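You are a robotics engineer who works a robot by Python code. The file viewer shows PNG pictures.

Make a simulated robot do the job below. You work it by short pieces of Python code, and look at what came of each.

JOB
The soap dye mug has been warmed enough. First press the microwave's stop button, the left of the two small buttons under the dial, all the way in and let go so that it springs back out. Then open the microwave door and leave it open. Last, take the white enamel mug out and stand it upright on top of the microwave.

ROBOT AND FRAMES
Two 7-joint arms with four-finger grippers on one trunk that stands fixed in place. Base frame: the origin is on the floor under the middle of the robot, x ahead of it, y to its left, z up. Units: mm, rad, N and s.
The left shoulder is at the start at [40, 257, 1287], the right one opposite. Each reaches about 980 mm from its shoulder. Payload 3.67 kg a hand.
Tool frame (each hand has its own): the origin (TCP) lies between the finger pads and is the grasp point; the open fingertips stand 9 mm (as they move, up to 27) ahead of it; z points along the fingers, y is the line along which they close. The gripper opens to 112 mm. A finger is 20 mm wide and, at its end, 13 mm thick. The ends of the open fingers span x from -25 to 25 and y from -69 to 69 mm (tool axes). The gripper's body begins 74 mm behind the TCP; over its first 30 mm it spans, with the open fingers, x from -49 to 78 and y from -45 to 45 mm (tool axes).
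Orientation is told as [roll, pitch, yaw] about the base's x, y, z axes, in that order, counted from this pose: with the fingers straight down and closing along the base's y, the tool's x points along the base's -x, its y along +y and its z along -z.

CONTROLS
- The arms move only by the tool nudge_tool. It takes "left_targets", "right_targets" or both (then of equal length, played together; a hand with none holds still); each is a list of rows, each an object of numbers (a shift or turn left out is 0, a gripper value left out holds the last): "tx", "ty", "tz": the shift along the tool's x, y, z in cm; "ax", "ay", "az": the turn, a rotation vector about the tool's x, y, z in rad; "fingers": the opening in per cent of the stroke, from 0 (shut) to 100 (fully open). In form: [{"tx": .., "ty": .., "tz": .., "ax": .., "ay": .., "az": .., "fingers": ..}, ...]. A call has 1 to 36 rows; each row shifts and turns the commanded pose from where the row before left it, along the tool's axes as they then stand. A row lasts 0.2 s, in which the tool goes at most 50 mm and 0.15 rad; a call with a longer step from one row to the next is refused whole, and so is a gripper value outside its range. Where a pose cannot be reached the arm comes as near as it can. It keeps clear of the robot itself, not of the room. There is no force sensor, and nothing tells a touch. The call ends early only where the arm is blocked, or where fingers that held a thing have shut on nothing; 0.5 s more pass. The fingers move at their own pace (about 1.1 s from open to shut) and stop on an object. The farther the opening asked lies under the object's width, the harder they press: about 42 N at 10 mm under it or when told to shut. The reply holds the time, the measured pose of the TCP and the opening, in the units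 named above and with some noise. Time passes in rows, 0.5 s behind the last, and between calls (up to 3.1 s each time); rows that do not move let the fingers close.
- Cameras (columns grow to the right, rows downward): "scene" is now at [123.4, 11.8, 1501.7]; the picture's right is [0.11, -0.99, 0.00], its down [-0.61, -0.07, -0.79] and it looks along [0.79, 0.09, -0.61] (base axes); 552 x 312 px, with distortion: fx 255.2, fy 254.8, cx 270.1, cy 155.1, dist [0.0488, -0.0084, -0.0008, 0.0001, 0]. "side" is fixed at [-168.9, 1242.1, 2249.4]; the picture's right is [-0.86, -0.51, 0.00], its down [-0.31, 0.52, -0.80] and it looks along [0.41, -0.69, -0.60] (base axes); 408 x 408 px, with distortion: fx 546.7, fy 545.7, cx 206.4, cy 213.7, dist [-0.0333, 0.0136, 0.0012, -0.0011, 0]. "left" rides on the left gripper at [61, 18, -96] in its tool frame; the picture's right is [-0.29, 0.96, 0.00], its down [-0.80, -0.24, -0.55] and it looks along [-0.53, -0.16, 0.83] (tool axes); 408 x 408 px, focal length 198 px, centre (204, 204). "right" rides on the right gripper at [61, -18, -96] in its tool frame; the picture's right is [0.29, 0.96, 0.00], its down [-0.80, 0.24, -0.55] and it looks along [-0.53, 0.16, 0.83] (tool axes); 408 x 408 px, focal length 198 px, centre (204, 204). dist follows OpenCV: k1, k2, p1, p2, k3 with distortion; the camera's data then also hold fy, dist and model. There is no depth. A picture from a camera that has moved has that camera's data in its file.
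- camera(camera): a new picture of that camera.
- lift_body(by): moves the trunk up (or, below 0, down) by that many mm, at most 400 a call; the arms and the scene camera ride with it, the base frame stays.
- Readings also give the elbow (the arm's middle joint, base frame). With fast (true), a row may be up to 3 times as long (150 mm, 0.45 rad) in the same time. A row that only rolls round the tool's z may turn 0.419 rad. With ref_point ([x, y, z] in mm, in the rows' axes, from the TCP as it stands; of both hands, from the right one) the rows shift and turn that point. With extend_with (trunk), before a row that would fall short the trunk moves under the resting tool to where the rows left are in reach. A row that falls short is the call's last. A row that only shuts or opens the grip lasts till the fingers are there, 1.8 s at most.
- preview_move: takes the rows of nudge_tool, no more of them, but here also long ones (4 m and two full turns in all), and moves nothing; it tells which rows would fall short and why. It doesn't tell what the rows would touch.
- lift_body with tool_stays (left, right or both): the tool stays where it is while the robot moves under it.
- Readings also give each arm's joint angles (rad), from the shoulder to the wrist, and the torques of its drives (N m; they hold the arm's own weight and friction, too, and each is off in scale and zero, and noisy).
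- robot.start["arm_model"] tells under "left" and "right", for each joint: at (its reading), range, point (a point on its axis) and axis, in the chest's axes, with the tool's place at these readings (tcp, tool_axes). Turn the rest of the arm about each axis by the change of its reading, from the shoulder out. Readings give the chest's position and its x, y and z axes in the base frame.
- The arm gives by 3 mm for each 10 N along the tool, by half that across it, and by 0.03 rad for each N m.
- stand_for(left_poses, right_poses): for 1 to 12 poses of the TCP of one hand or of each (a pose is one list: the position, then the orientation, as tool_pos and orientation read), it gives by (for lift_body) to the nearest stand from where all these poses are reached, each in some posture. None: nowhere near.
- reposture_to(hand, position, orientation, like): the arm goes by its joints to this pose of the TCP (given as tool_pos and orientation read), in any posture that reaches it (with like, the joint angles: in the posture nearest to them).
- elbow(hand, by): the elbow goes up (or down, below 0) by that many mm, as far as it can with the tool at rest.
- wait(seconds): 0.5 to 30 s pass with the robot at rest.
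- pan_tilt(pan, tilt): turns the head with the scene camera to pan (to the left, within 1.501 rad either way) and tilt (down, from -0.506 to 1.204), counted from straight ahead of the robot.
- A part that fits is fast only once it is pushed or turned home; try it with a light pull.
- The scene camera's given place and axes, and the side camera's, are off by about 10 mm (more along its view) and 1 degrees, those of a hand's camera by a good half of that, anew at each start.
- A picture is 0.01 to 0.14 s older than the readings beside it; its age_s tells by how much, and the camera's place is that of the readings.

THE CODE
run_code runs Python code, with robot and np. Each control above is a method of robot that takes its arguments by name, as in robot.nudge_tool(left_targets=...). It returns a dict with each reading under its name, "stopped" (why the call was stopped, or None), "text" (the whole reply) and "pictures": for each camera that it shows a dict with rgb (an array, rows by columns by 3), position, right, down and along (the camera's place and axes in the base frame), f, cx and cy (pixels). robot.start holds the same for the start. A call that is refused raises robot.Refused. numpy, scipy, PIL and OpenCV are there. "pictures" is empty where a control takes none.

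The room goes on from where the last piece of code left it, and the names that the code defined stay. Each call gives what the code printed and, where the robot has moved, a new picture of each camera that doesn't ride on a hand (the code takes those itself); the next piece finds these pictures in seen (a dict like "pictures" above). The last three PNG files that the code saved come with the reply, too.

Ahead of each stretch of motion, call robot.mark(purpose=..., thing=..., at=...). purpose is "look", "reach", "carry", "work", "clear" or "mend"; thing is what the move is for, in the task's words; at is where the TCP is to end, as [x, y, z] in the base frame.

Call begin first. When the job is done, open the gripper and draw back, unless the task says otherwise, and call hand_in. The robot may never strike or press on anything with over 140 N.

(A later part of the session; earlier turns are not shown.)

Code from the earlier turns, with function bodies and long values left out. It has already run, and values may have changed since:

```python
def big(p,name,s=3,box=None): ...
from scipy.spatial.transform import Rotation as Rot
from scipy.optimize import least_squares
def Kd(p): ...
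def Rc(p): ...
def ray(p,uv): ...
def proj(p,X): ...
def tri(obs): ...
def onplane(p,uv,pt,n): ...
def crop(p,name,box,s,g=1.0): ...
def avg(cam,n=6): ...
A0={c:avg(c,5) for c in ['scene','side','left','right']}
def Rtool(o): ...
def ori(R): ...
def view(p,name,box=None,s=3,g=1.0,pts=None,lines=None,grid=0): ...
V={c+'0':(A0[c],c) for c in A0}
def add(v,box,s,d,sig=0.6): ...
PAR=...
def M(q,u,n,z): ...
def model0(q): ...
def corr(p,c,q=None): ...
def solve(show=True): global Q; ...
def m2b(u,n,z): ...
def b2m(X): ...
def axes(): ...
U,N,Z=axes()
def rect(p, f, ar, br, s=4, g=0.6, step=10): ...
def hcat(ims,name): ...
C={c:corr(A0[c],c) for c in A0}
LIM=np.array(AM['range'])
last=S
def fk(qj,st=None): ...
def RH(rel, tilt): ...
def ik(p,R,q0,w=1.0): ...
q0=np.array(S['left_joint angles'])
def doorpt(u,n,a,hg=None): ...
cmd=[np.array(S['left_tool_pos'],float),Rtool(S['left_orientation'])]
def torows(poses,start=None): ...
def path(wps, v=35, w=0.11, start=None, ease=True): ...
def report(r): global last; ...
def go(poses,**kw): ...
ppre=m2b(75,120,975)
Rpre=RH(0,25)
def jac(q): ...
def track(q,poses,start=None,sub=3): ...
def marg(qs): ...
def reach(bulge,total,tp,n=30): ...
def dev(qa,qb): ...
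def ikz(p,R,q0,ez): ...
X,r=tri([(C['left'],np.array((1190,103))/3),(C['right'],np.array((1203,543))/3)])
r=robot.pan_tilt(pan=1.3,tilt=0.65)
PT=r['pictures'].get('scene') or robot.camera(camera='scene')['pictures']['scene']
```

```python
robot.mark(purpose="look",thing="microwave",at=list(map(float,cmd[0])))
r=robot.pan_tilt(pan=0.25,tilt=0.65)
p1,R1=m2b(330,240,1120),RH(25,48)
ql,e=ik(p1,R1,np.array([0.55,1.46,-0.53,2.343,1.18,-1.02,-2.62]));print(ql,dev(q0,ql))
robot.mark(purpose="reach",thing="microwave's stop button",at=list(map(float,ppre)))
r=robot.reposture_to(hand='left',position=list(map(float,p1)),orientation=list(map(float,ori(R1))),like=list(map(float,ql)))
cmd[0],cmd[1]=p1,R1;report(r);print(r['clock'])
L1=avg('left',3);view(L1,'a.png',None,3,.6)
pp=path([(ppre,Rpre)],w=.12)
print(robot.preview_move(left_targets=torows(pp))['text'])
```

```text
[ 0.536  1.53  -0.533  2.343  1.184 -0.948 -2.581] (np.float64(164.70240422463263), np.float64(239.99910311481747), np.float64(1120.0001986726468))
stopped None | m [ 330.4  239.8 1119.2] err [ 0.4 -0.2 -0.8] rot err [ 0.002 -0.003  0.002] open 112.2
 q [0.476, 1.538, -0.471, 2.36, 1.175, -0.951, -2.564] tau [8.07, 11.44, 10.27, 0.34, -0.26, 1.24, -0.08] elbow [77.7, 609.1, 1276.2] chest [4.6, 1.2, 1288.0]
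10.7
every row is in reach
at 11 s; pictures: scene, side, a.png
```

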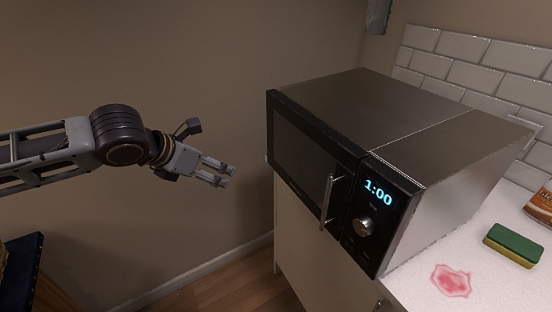

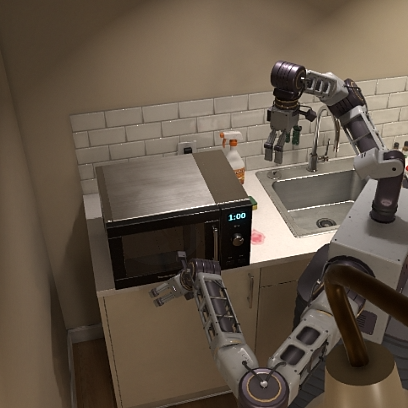

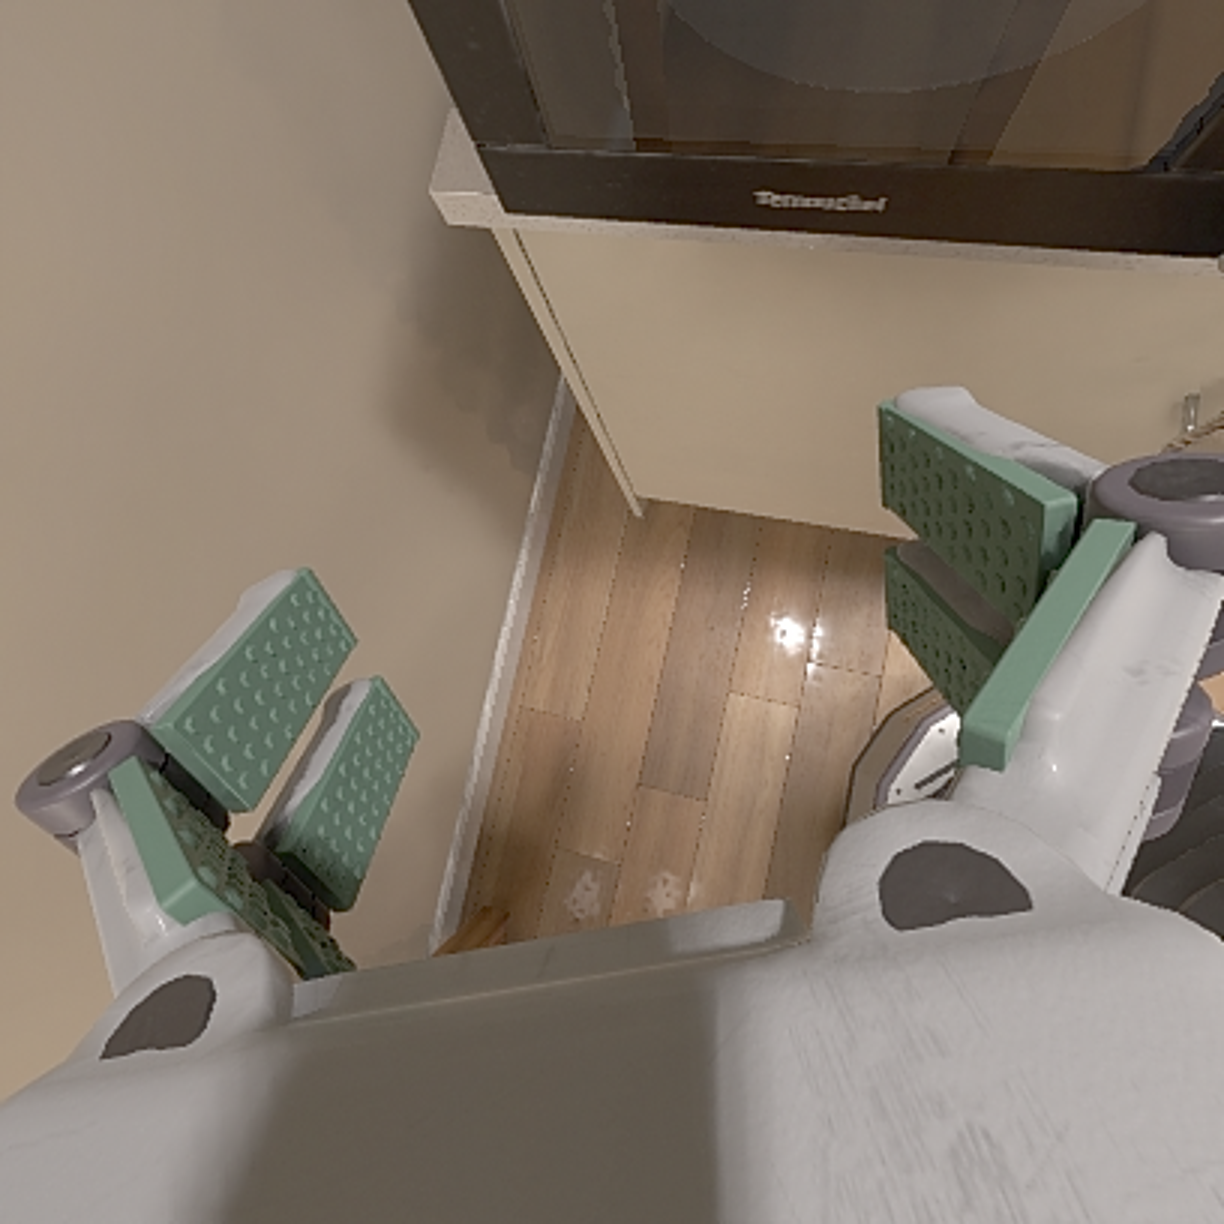

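```python
SC1=avg('scene',3);SD1=avg('side',3)
ppre=m2b(75,105,952);Rpre=RH(0,20)
pp=path([(ppre,Rpre)],w=.12)
for w in pp:w[2]=0
print(robot.preview_move(left_targets=torows(pp))['text'])
robot.mark(purpose="reach",thing="microwave's stop button",at=list(map(float,ppre)))
r=go(pp)
L2=avg('left',4)
def mlines():
    q=Q;return [[m2b(0,0,q['zb']),m2b(q['W'],0,q['zb']),m2b(q['W'],0,q['zt']),m2b(0,0,q['zt']),m2b(0,0,q['zb'])],[m2b(q['hu'],q['hn'],q['hb']),m2b(q['hu'],q['hn'],q['ht'])],[m2b(q['su'],0,q['zb']),m2b(q['su'],0,q['zt'])]]
view(corr(L2,'left'),'a.png',None,3,.6,pts=[m2b(75,3,961),m2b(75,0,983)],lines=mlines())
view(L2,'b.png',(100,20,320,240),6,.55)
```

```text
every row is in reach
stopped None | m [ 74.6 104.6 950.6] err [-0.4 -0.4 -1.4] rot err [ 0.003 -0.002  0.001] open 0.0
 q [0.098, 0.873, -0.894, 2.299, -0.073, -0.48, -2.436] tau [6.54, 4.99, 5.9, 15.37, -0.23, 1.82, -0.06] elbow [86.1, 511.4, 1047.5] chest [3.9, 0.6, 1284.9]
at 14 s; pictures: scene, side, a.png, b.png
```

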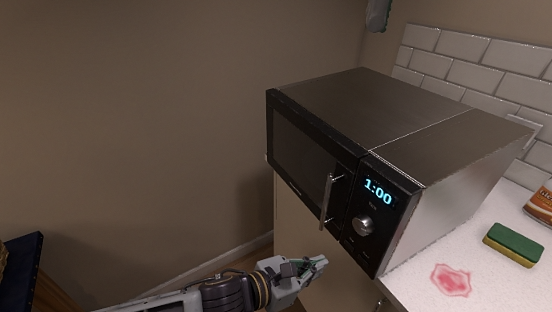

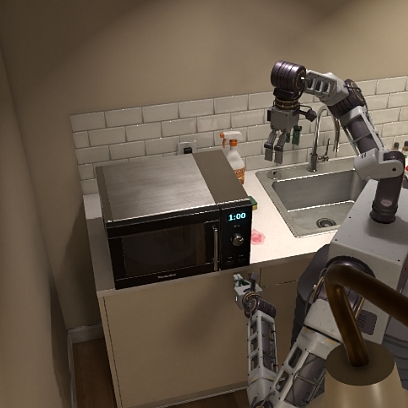

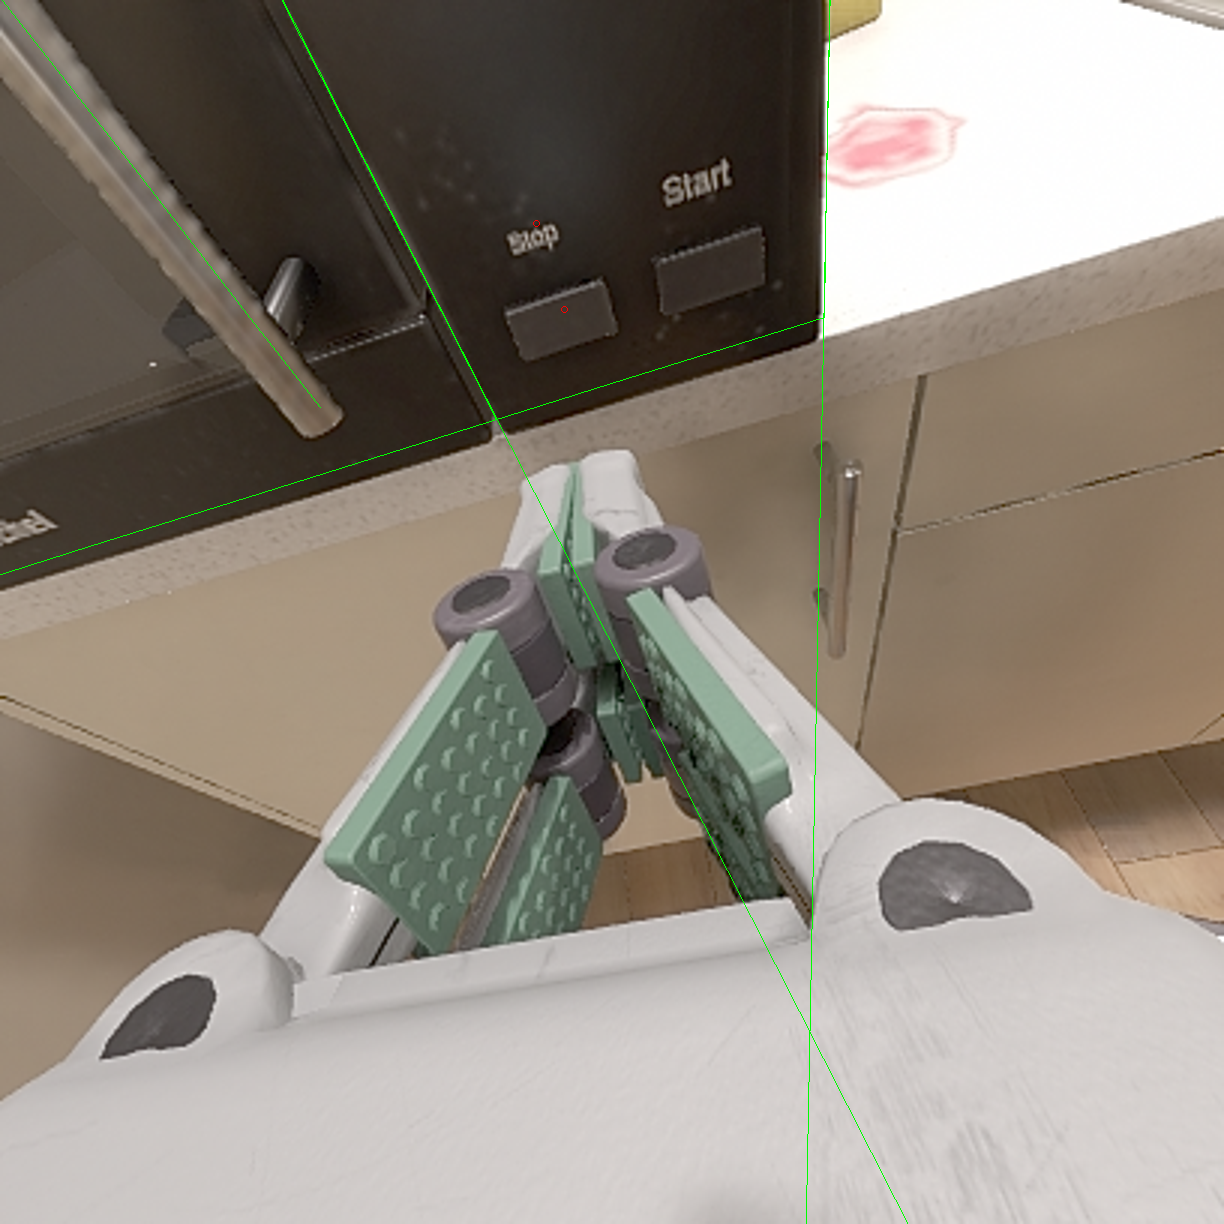

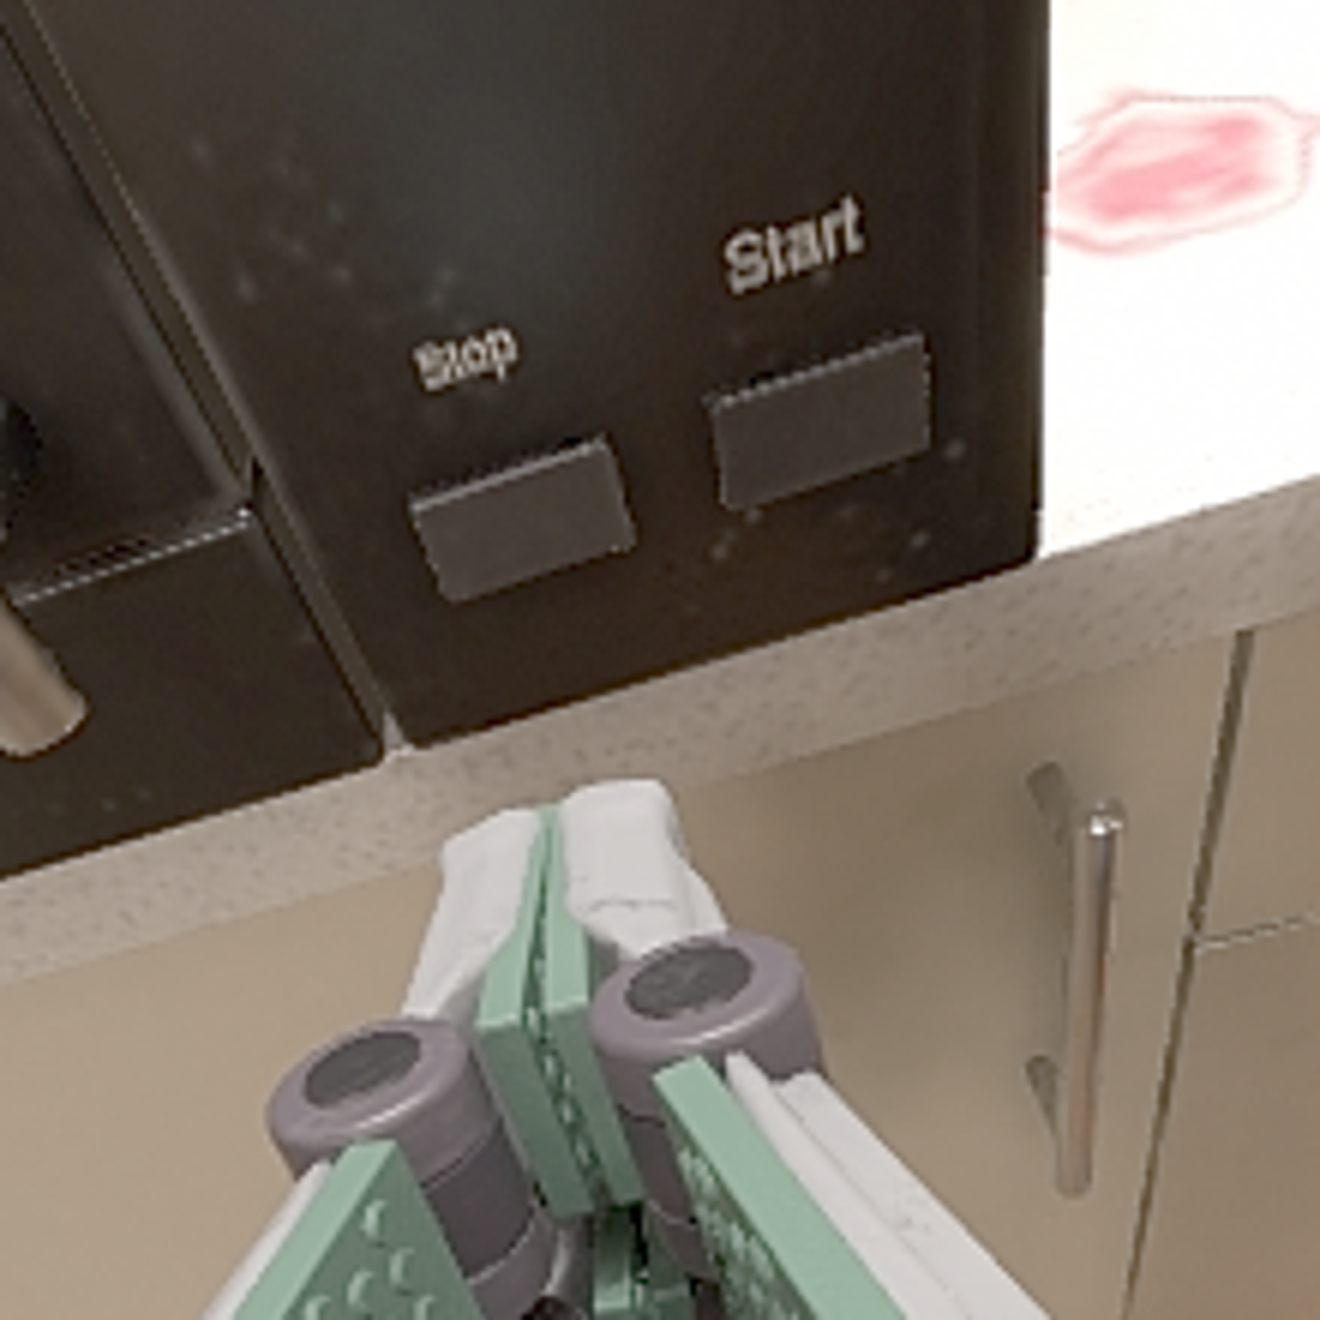

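```python
V['L1']=(L1,'left');V['L2']=(L2,'left')
add('L1',(0,0),3,dict(FBL=(505,211),logo=(820,202),cc=(429,190),foot=(640,516)))
add('L2',(100,20),6,dict(FBR=(1038,556),SB=(396,756),lstop=(466,358),lstart=(795,247),b0=(413,506),b1=(606,445),b2=(637,546),b3=(452,606),ch=(1103,820)))
add('L2',(0,0),3,dict(Hbot=(320,417)))
PAR.update(bu0=90,bu1=60,bz0=968,bz1=950)
def model(q):
    d=model0(q)
    for k,a,b in(('b0','bu0','bz0'),('b1','bu1','bz0'),('b2','bu1','bz1'),('b3','bu0','bz1')): d[k]=M(q,q[a],q.get('bn',3),q[b])
    return d
solve();U,N,Z=axes()
def tool(r=None):
    r=r or last;return np.array(r['left_tool_pos']),Rtool(r['left_orientation'])
p,R=tool();c=corr(L2,'left')
for uv in[(550,805),(445,845),(665,785)]:
    X=onplane(c,np.array(uv)/6+[100,20],p+R[:,0]*25,R[:,0]);print('tip in tool',R.T@(X-p))
print(b2m(p))
hcat([rect(c,lambda a,b:m2b(a,3,b),(120,-10),(1000,920),6,.5)],'a.png')
view(corr(seen['scene'],'scene'),'b.png',(240,220,400,312),9,.6,pts=[p+R@np.array(x) for x in[(25,0,27),(-25,0,27),(25,13,27),(25,-13,27)]])
```

```text
ox 460.8±0.8; oy -108.4±0.9; yaw 0.786±0.003; zb 925.5±1.0; zt 1195.5±1.0; W 484.6±1.2; D 384.8±2.9; su 109.9±0.8; hu 136.7±0.9; hn 40.4±1.0; ht 1149.8±1.6; hb 972.3±0.9; logo_u 304.8±1.0; logo_z 945.1±1.5; dial_u 54.3±1.1; dial_n 19.4±1.9; dial_z 1063.2±2.4; lstop_u 76.0±0.7; lstart_u 31.6±0.6; l_z 979.1±0.7; ltime_u 54.0±1.1; ltime_z 1116.0±1.6; z2_u 30.9±1.1; z1_u 48.5±1.2; z_z 1156.8±1.2; fx 888.7±2.9; fy 228.0±2.6; tz 1290.7±2.3; tn -643.3±5.4; t0 550.8±3.3; t1 414.8±2.9; t2 263.3±2.5; t3 110.0±2.0; chx 462.8±1.3; chy -144.6±2.1; chz 836.7±2.6; ccx 866.2±3.9; ccy 264.6±1.3; ccz 910.3±3.9; scene0 -1.7±1.3; scene1 -0.8±1.0; scene2 2.5±1.0; scene3 -0.003±0.002; scene4 -0.024±0.002; scene5 -0.005±0.003; side0 -2.0±6.0; side1 -5.6±6.3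; side2 -7.5±5.7; side3 0.008±0.003; side4 -0.002±0.003; side5 0.008±0.003; left0 -2.5±0.4; left1 -2.1±0.4; left2 -0.9±0.6; left3 0.001±0.001; left4 0.017±0.001; left5 0.003±0.002; right0 -4.8±0.5; right1 4.7±0.5; right2 0.5±0.7; right3 -0.008±0.002; right4 0.001±0.003; right5 0.005±0.004; bu0 90.1±0.7; bu1 61.0±0.6; bz0 964.7±0.8; bz1 949.0±0.9
left0 l3 [0.067 1.002]
right0 r0 [ 0.404 -1.377]
right0 r3 [-0.569  1.41 ]
right0 r4 [ 0.08  -1.017]
scene0 r0 [-2.219 -0.368]
scene0 r1 [ 0.469 -0.898]
scene0 r2 [-0.933 -0.424]
scene0 r4 [1.723 0.6  ]
scene0 FTR [-1.147  0.58 ]
scene0 FBR [-1.173  0.293]
scene0 foot [-0.418 -1.241]
left0 SB [ 0.315 -1.027]
right0 foot [-1.149 -0.561]
tip in tool [25.    -0.66  18.205]
tip in tool [ 25.    -11.593  15.483]
tip in tool [25.    11.124 14.178]
[ 73.269 105.446 950.6  ]
at 14 s; pictures: a.png, b.png
```

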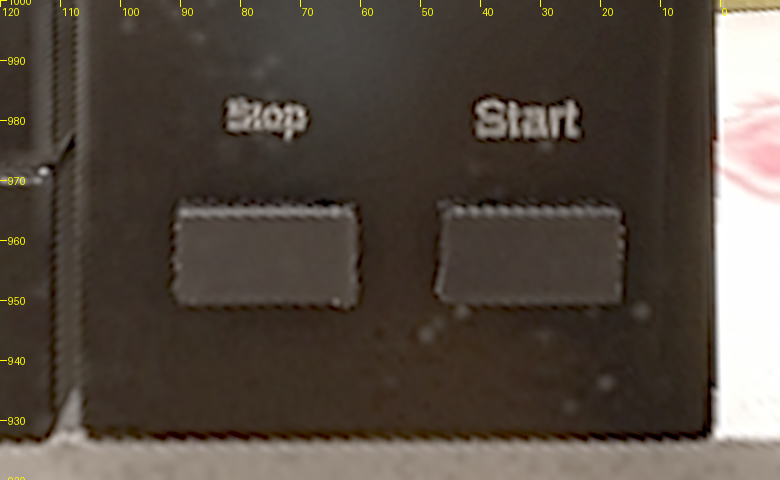

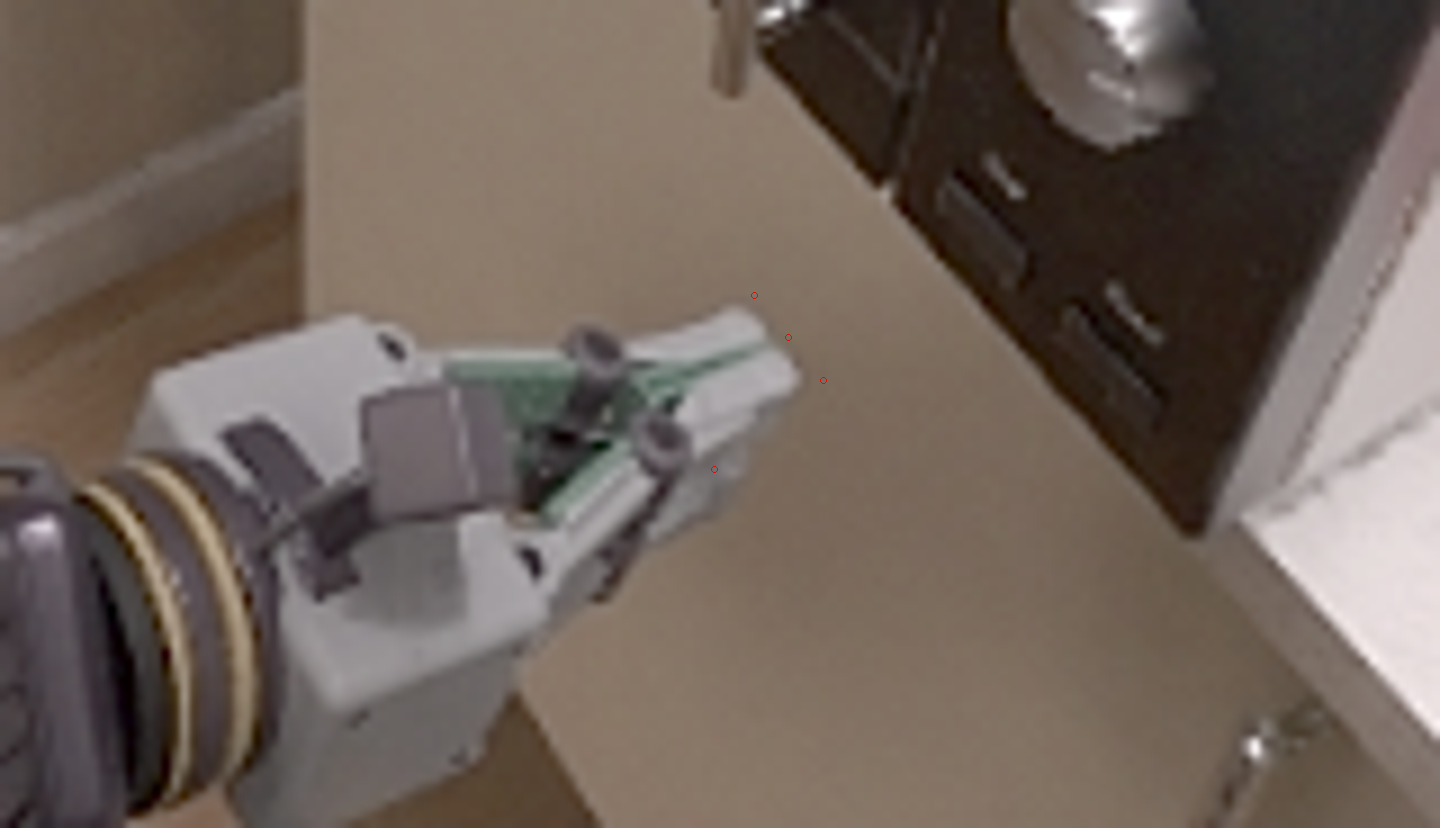

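```python
Rb=RH(0,25);pb=m2b(75.7,37,946)
robot.mark(purpose="reach",thing="microwave's stop button",at=list(map(float,pb)))
r=go(path([(pb,Rb)],v=25))
rfree=r
L3=avg('left',4);SC3=avg('scene',4)
p,R=tool()
view(corr(L3,'left'),'a.png',(120,70,300,210),7,.55,pts=[model(Q)[k] for k in('b0','b1','b2','b3','lstop','lstart','FBR','SB')])
view(corr(SC3,'scene'),'b.png',(310,210,390,290),12,.55)
```

```text
stopped None | m [ 76.1  37.5 946.2] err [0.4 0.5 0.2] rot err [0.003 0.002 0.   ] open 0.0
 q [0.358, 0.717, -1.03, 2.155, 0.112, -0.632, -2.527] tau [9.29, 1.27, 6.97, 14.05, -0.36, 1.86, -0.03] elbow [155.4, 465.8, 1025.7] chest [5.2, 0.7, 1286.5]
at 15 s; pictures: scene, side, a.png, b.png
```

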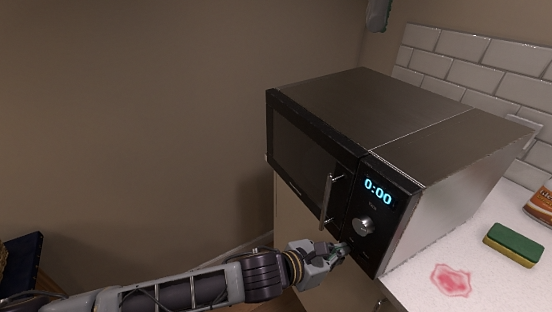

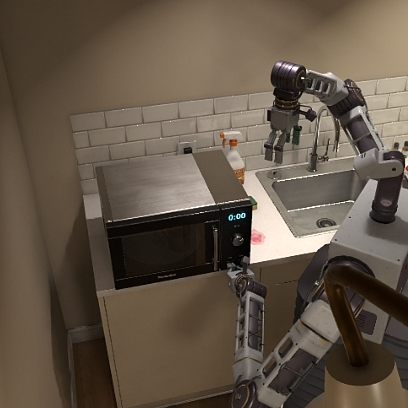

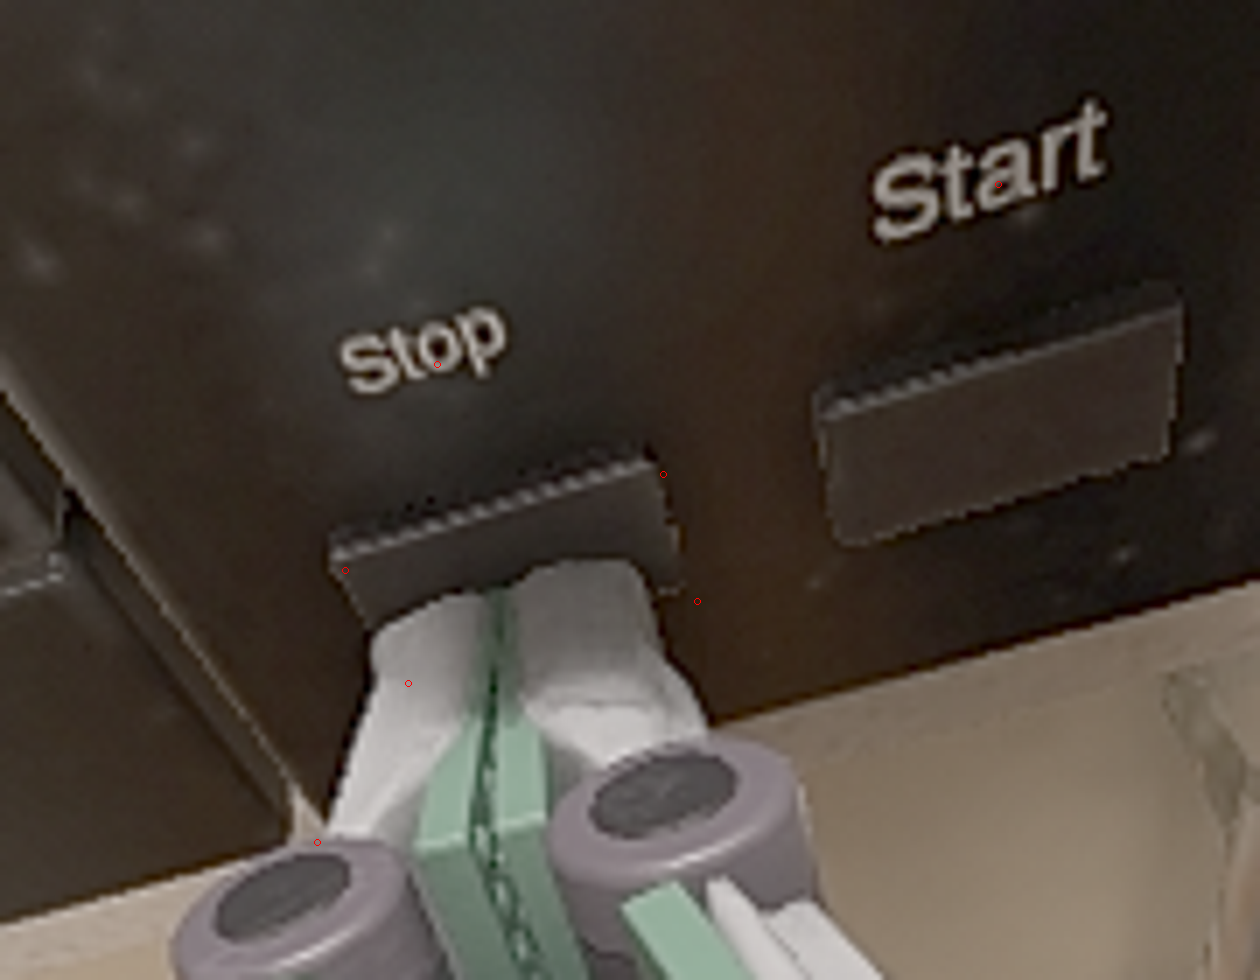

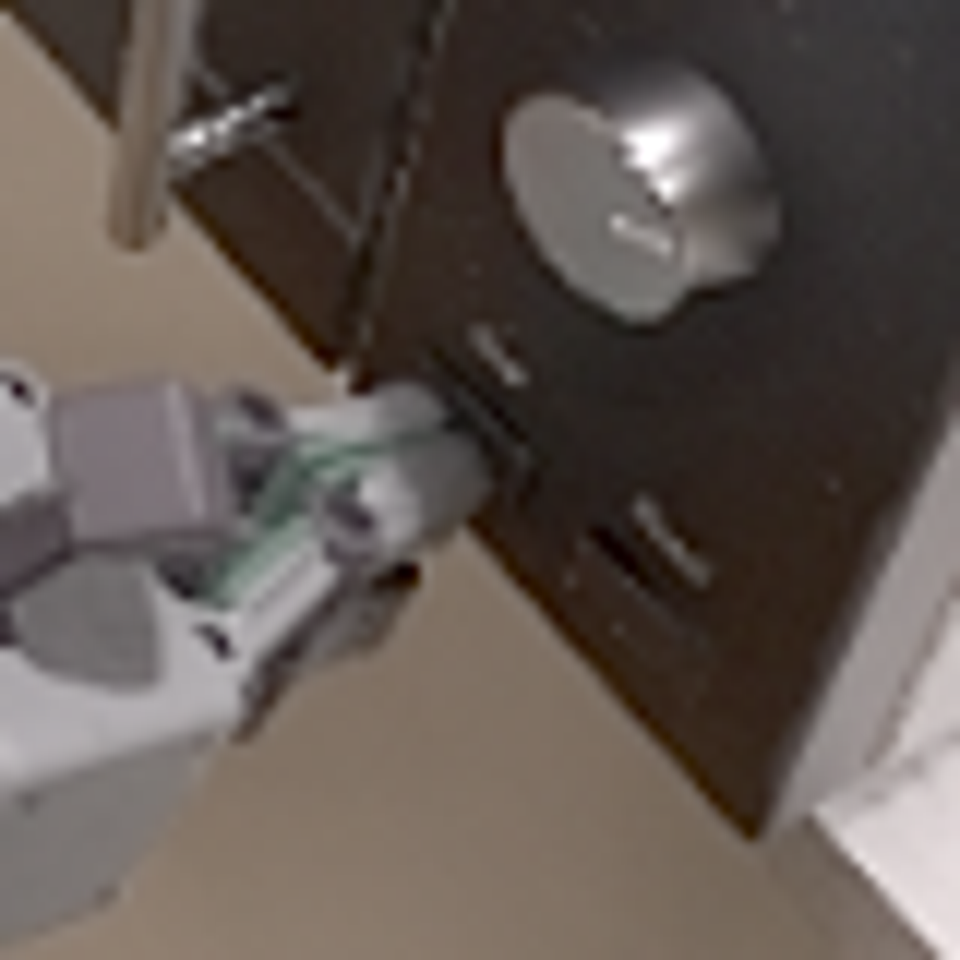

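```python
hcat([rect(corr(x,'left'),lambda a,b:m2b(a,3,b),(120,-10),(1000,920),6,.5) for x in(L2,L3)],'a.png')
hcat([rect(corr(x,'scene'),lambda a,b:m2b(a,19.4,b),(100,10),(1110,1020),5,.6) for x in(A0['scene'],SC1,SC3)],'b.png')
def wrench(r,r0):
    _,_,J=jac(np.array(r['left_joint angles']));d=np.array(r['left_joint torques'])-np.array(r0['left_joint torques'])
    F=np.linalg.lstsq(J[:3].T,d,rcond=None)[0];return np.array([F@U,F@N,F[2]])
```

```text
at 15 s; pictures: a.png, b.png
```

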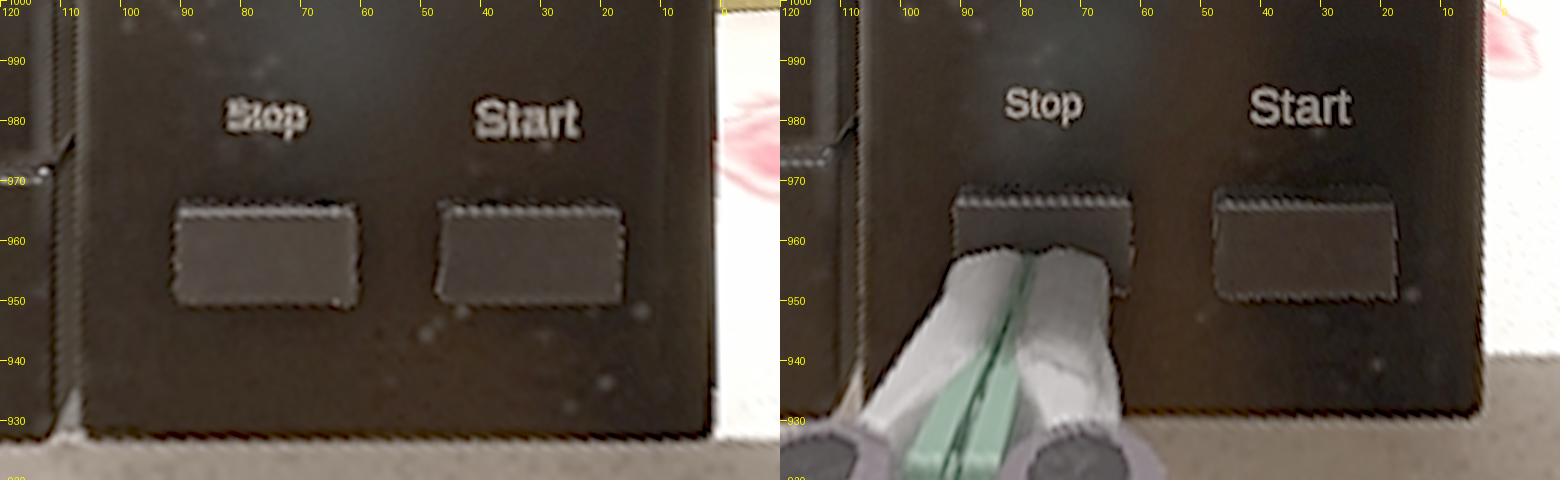

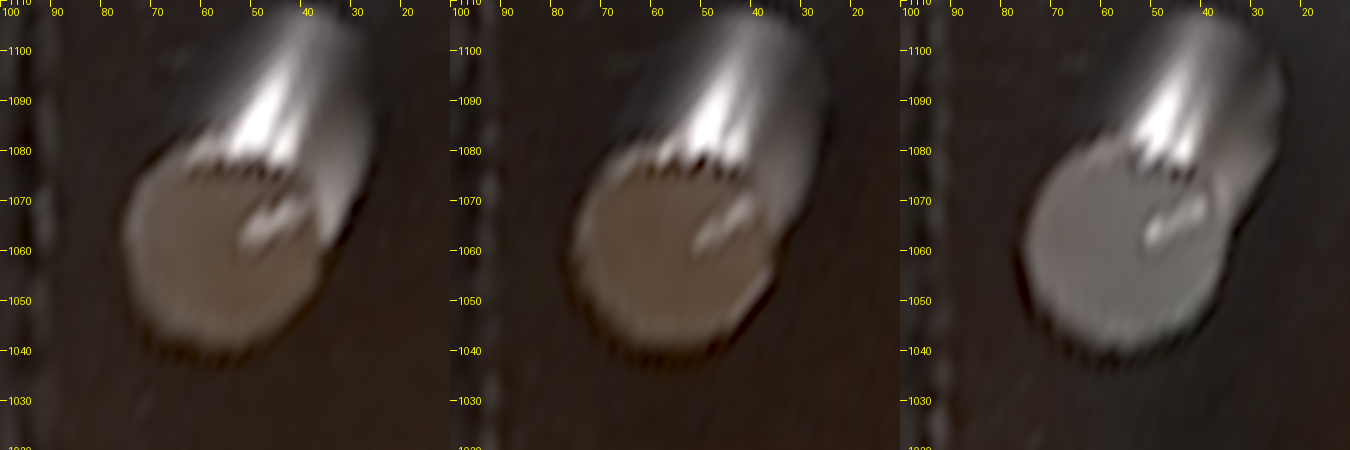

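```python
pq=m2b(74.5,27,947)
robot.mark(purpose="work",thing="microwave's stop button",at=list(map(float,pq)))
r=go([[m2b(74.8,34,946.7),Rb],[m2b(74.5,30,947),Rb],[pq,Rb]])
print(wrench(r,rfree))
L4=avg('left',3);SC4=avg('scene',3)
hcat([rect(corr(x,'left'),lambda a,b:m2b(a,0,b),(120,-10),(1000,920),6,.5) for x in(L3,L4)],'a.png')
view(corr(L4,'left'),'c.png',(120,70,300,210),7,.55)
view(corr(SC4,'scene'),'b.png',(310,210,390,290),12,.55)
```

```text
stopped None | m [ 74.2  35.4 945.6] err [-0.3  8.4 -1.4] rot err [ 0.002  0.005 -0.001] open 0.0
 q [0.367, 0.705, -1.035, 2.143, 0.113, -0.634, -2.529] tau [13.7, -3.6, 9.53, 13.74, -0.75, 3.66, -0.05] elbow [156.4, 461.8, 1026.4] chest [2.5, 1.9, 1283.8]
[ -0.126 -18.745  -0.043]
at 16 s; pictures: scene, side, a.png, c.png, b.png
```

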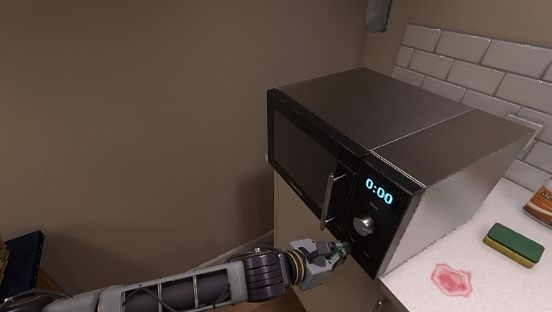

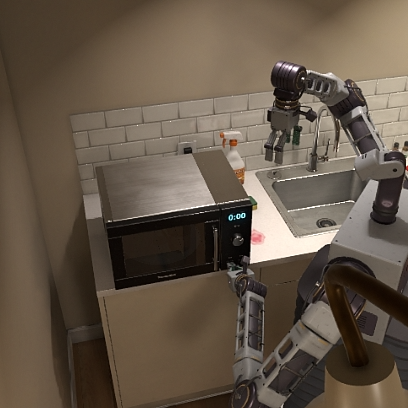

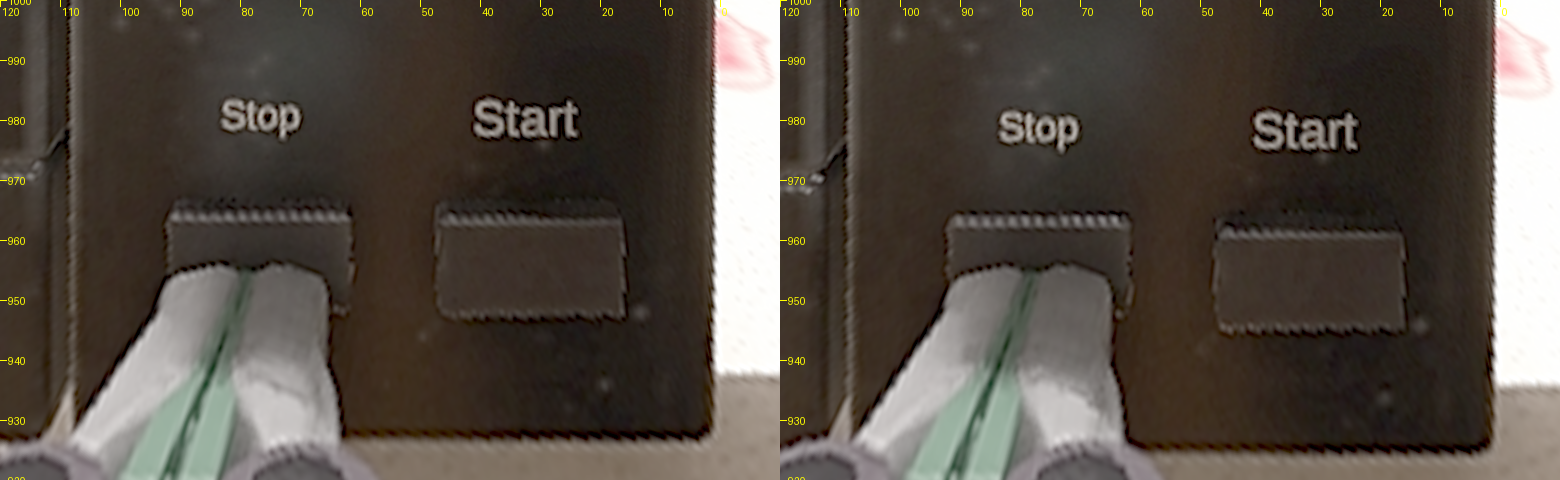

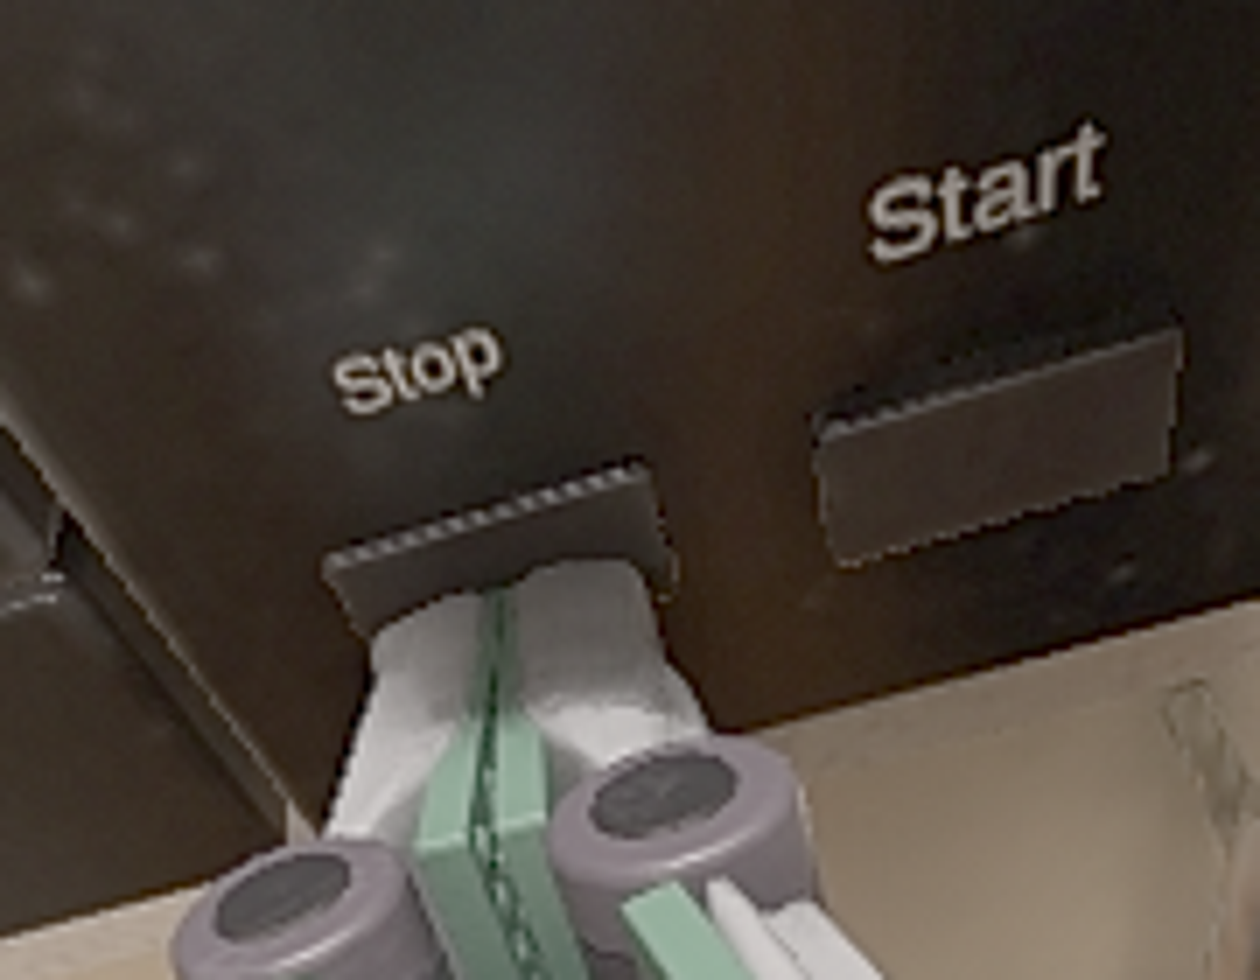

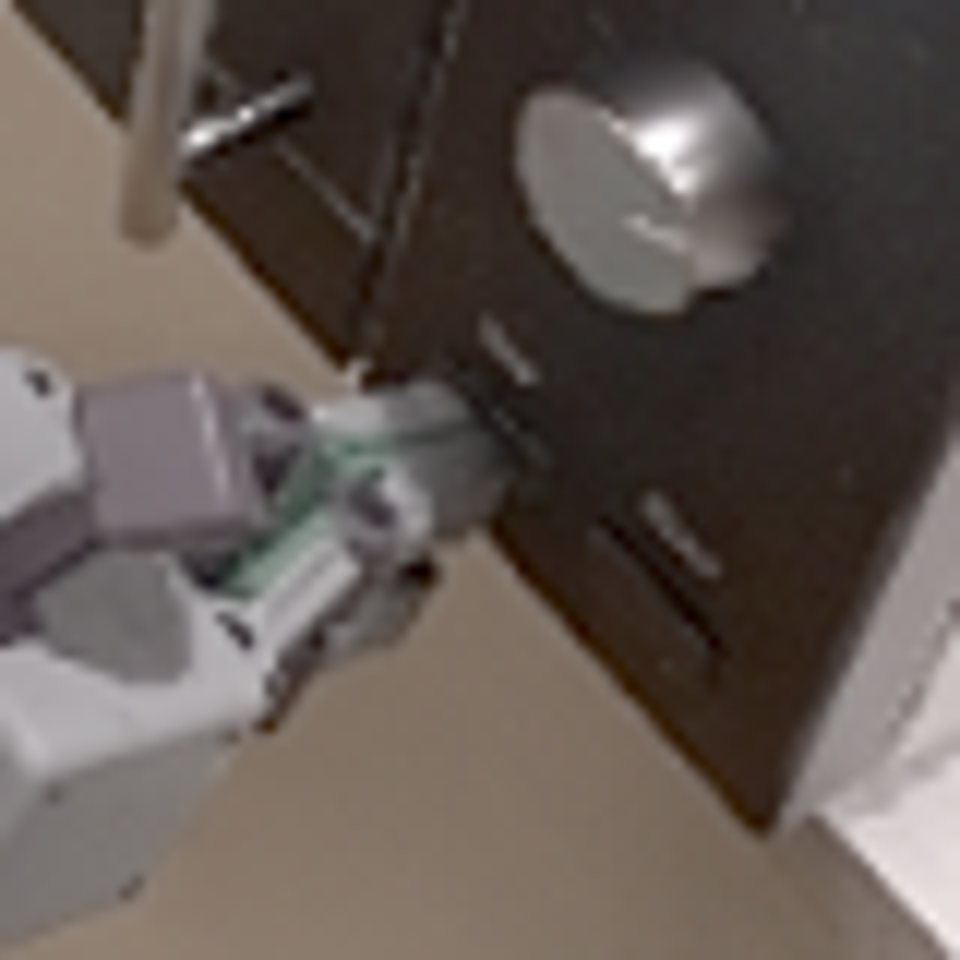

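```python
HZ=1062
pp=path([(m2b(75.5,72,953),RH(0,23)),(m2b(95,102,1000),RH(0,13)),(m2b(Q['hu'],88,HZ),RH(0,0))],v=30)
for w in pp:
    if b2m(w[0])[1]>65:w[2]=42
    print(b2m(w[0]).round(),w[2])
print(robot.preview_move(left_targets=torows(pp))['text'])
robot.mark(purpose="reach",thing="microwave door handle",at=list(map(float,m2b(Q['hu'],43,HZ))))
r=go(pp)
L5=avg('left',3);SC5=avg('scene',3)
view(corr(L5,'left'),'a.png',None,3,.6,lines=mlines())
view(corr(SC5,'scene'),'b.png',(240,150,420,290),7,.55)
```

```text
[ 75.  39. 947.] None
[ 75.  58. 950.] None
[ 76.  77. 956.] 42
[ 84.  94. 975.] 42
[ 94. 102. 998.] 42
[ 105.  102. 1018.] 42
[ 119.   99. 1039.] 42
[ 130.   93. 1054.] 42
[ 137.   88. 1062.] 42
every row is in reach
stopped None | m [ 137.2   88.2 1062.8] err [0.4 0.2 0.8] rot err [ 0.001 -0.002 -0.004] open 47.3
 q [0.037, 0.859, -0.628, 2.288, -0.171, -0.176, -2.286] tau [7.64, 6.22, 7.37, 15.26, -0.11, 1.46, -0.09] elbow [74.2, 511.9, 1042.0] chest [4.5, 0.1, 1284.7]
at 18 s; pictures: scene, side, a.png, b.png
```

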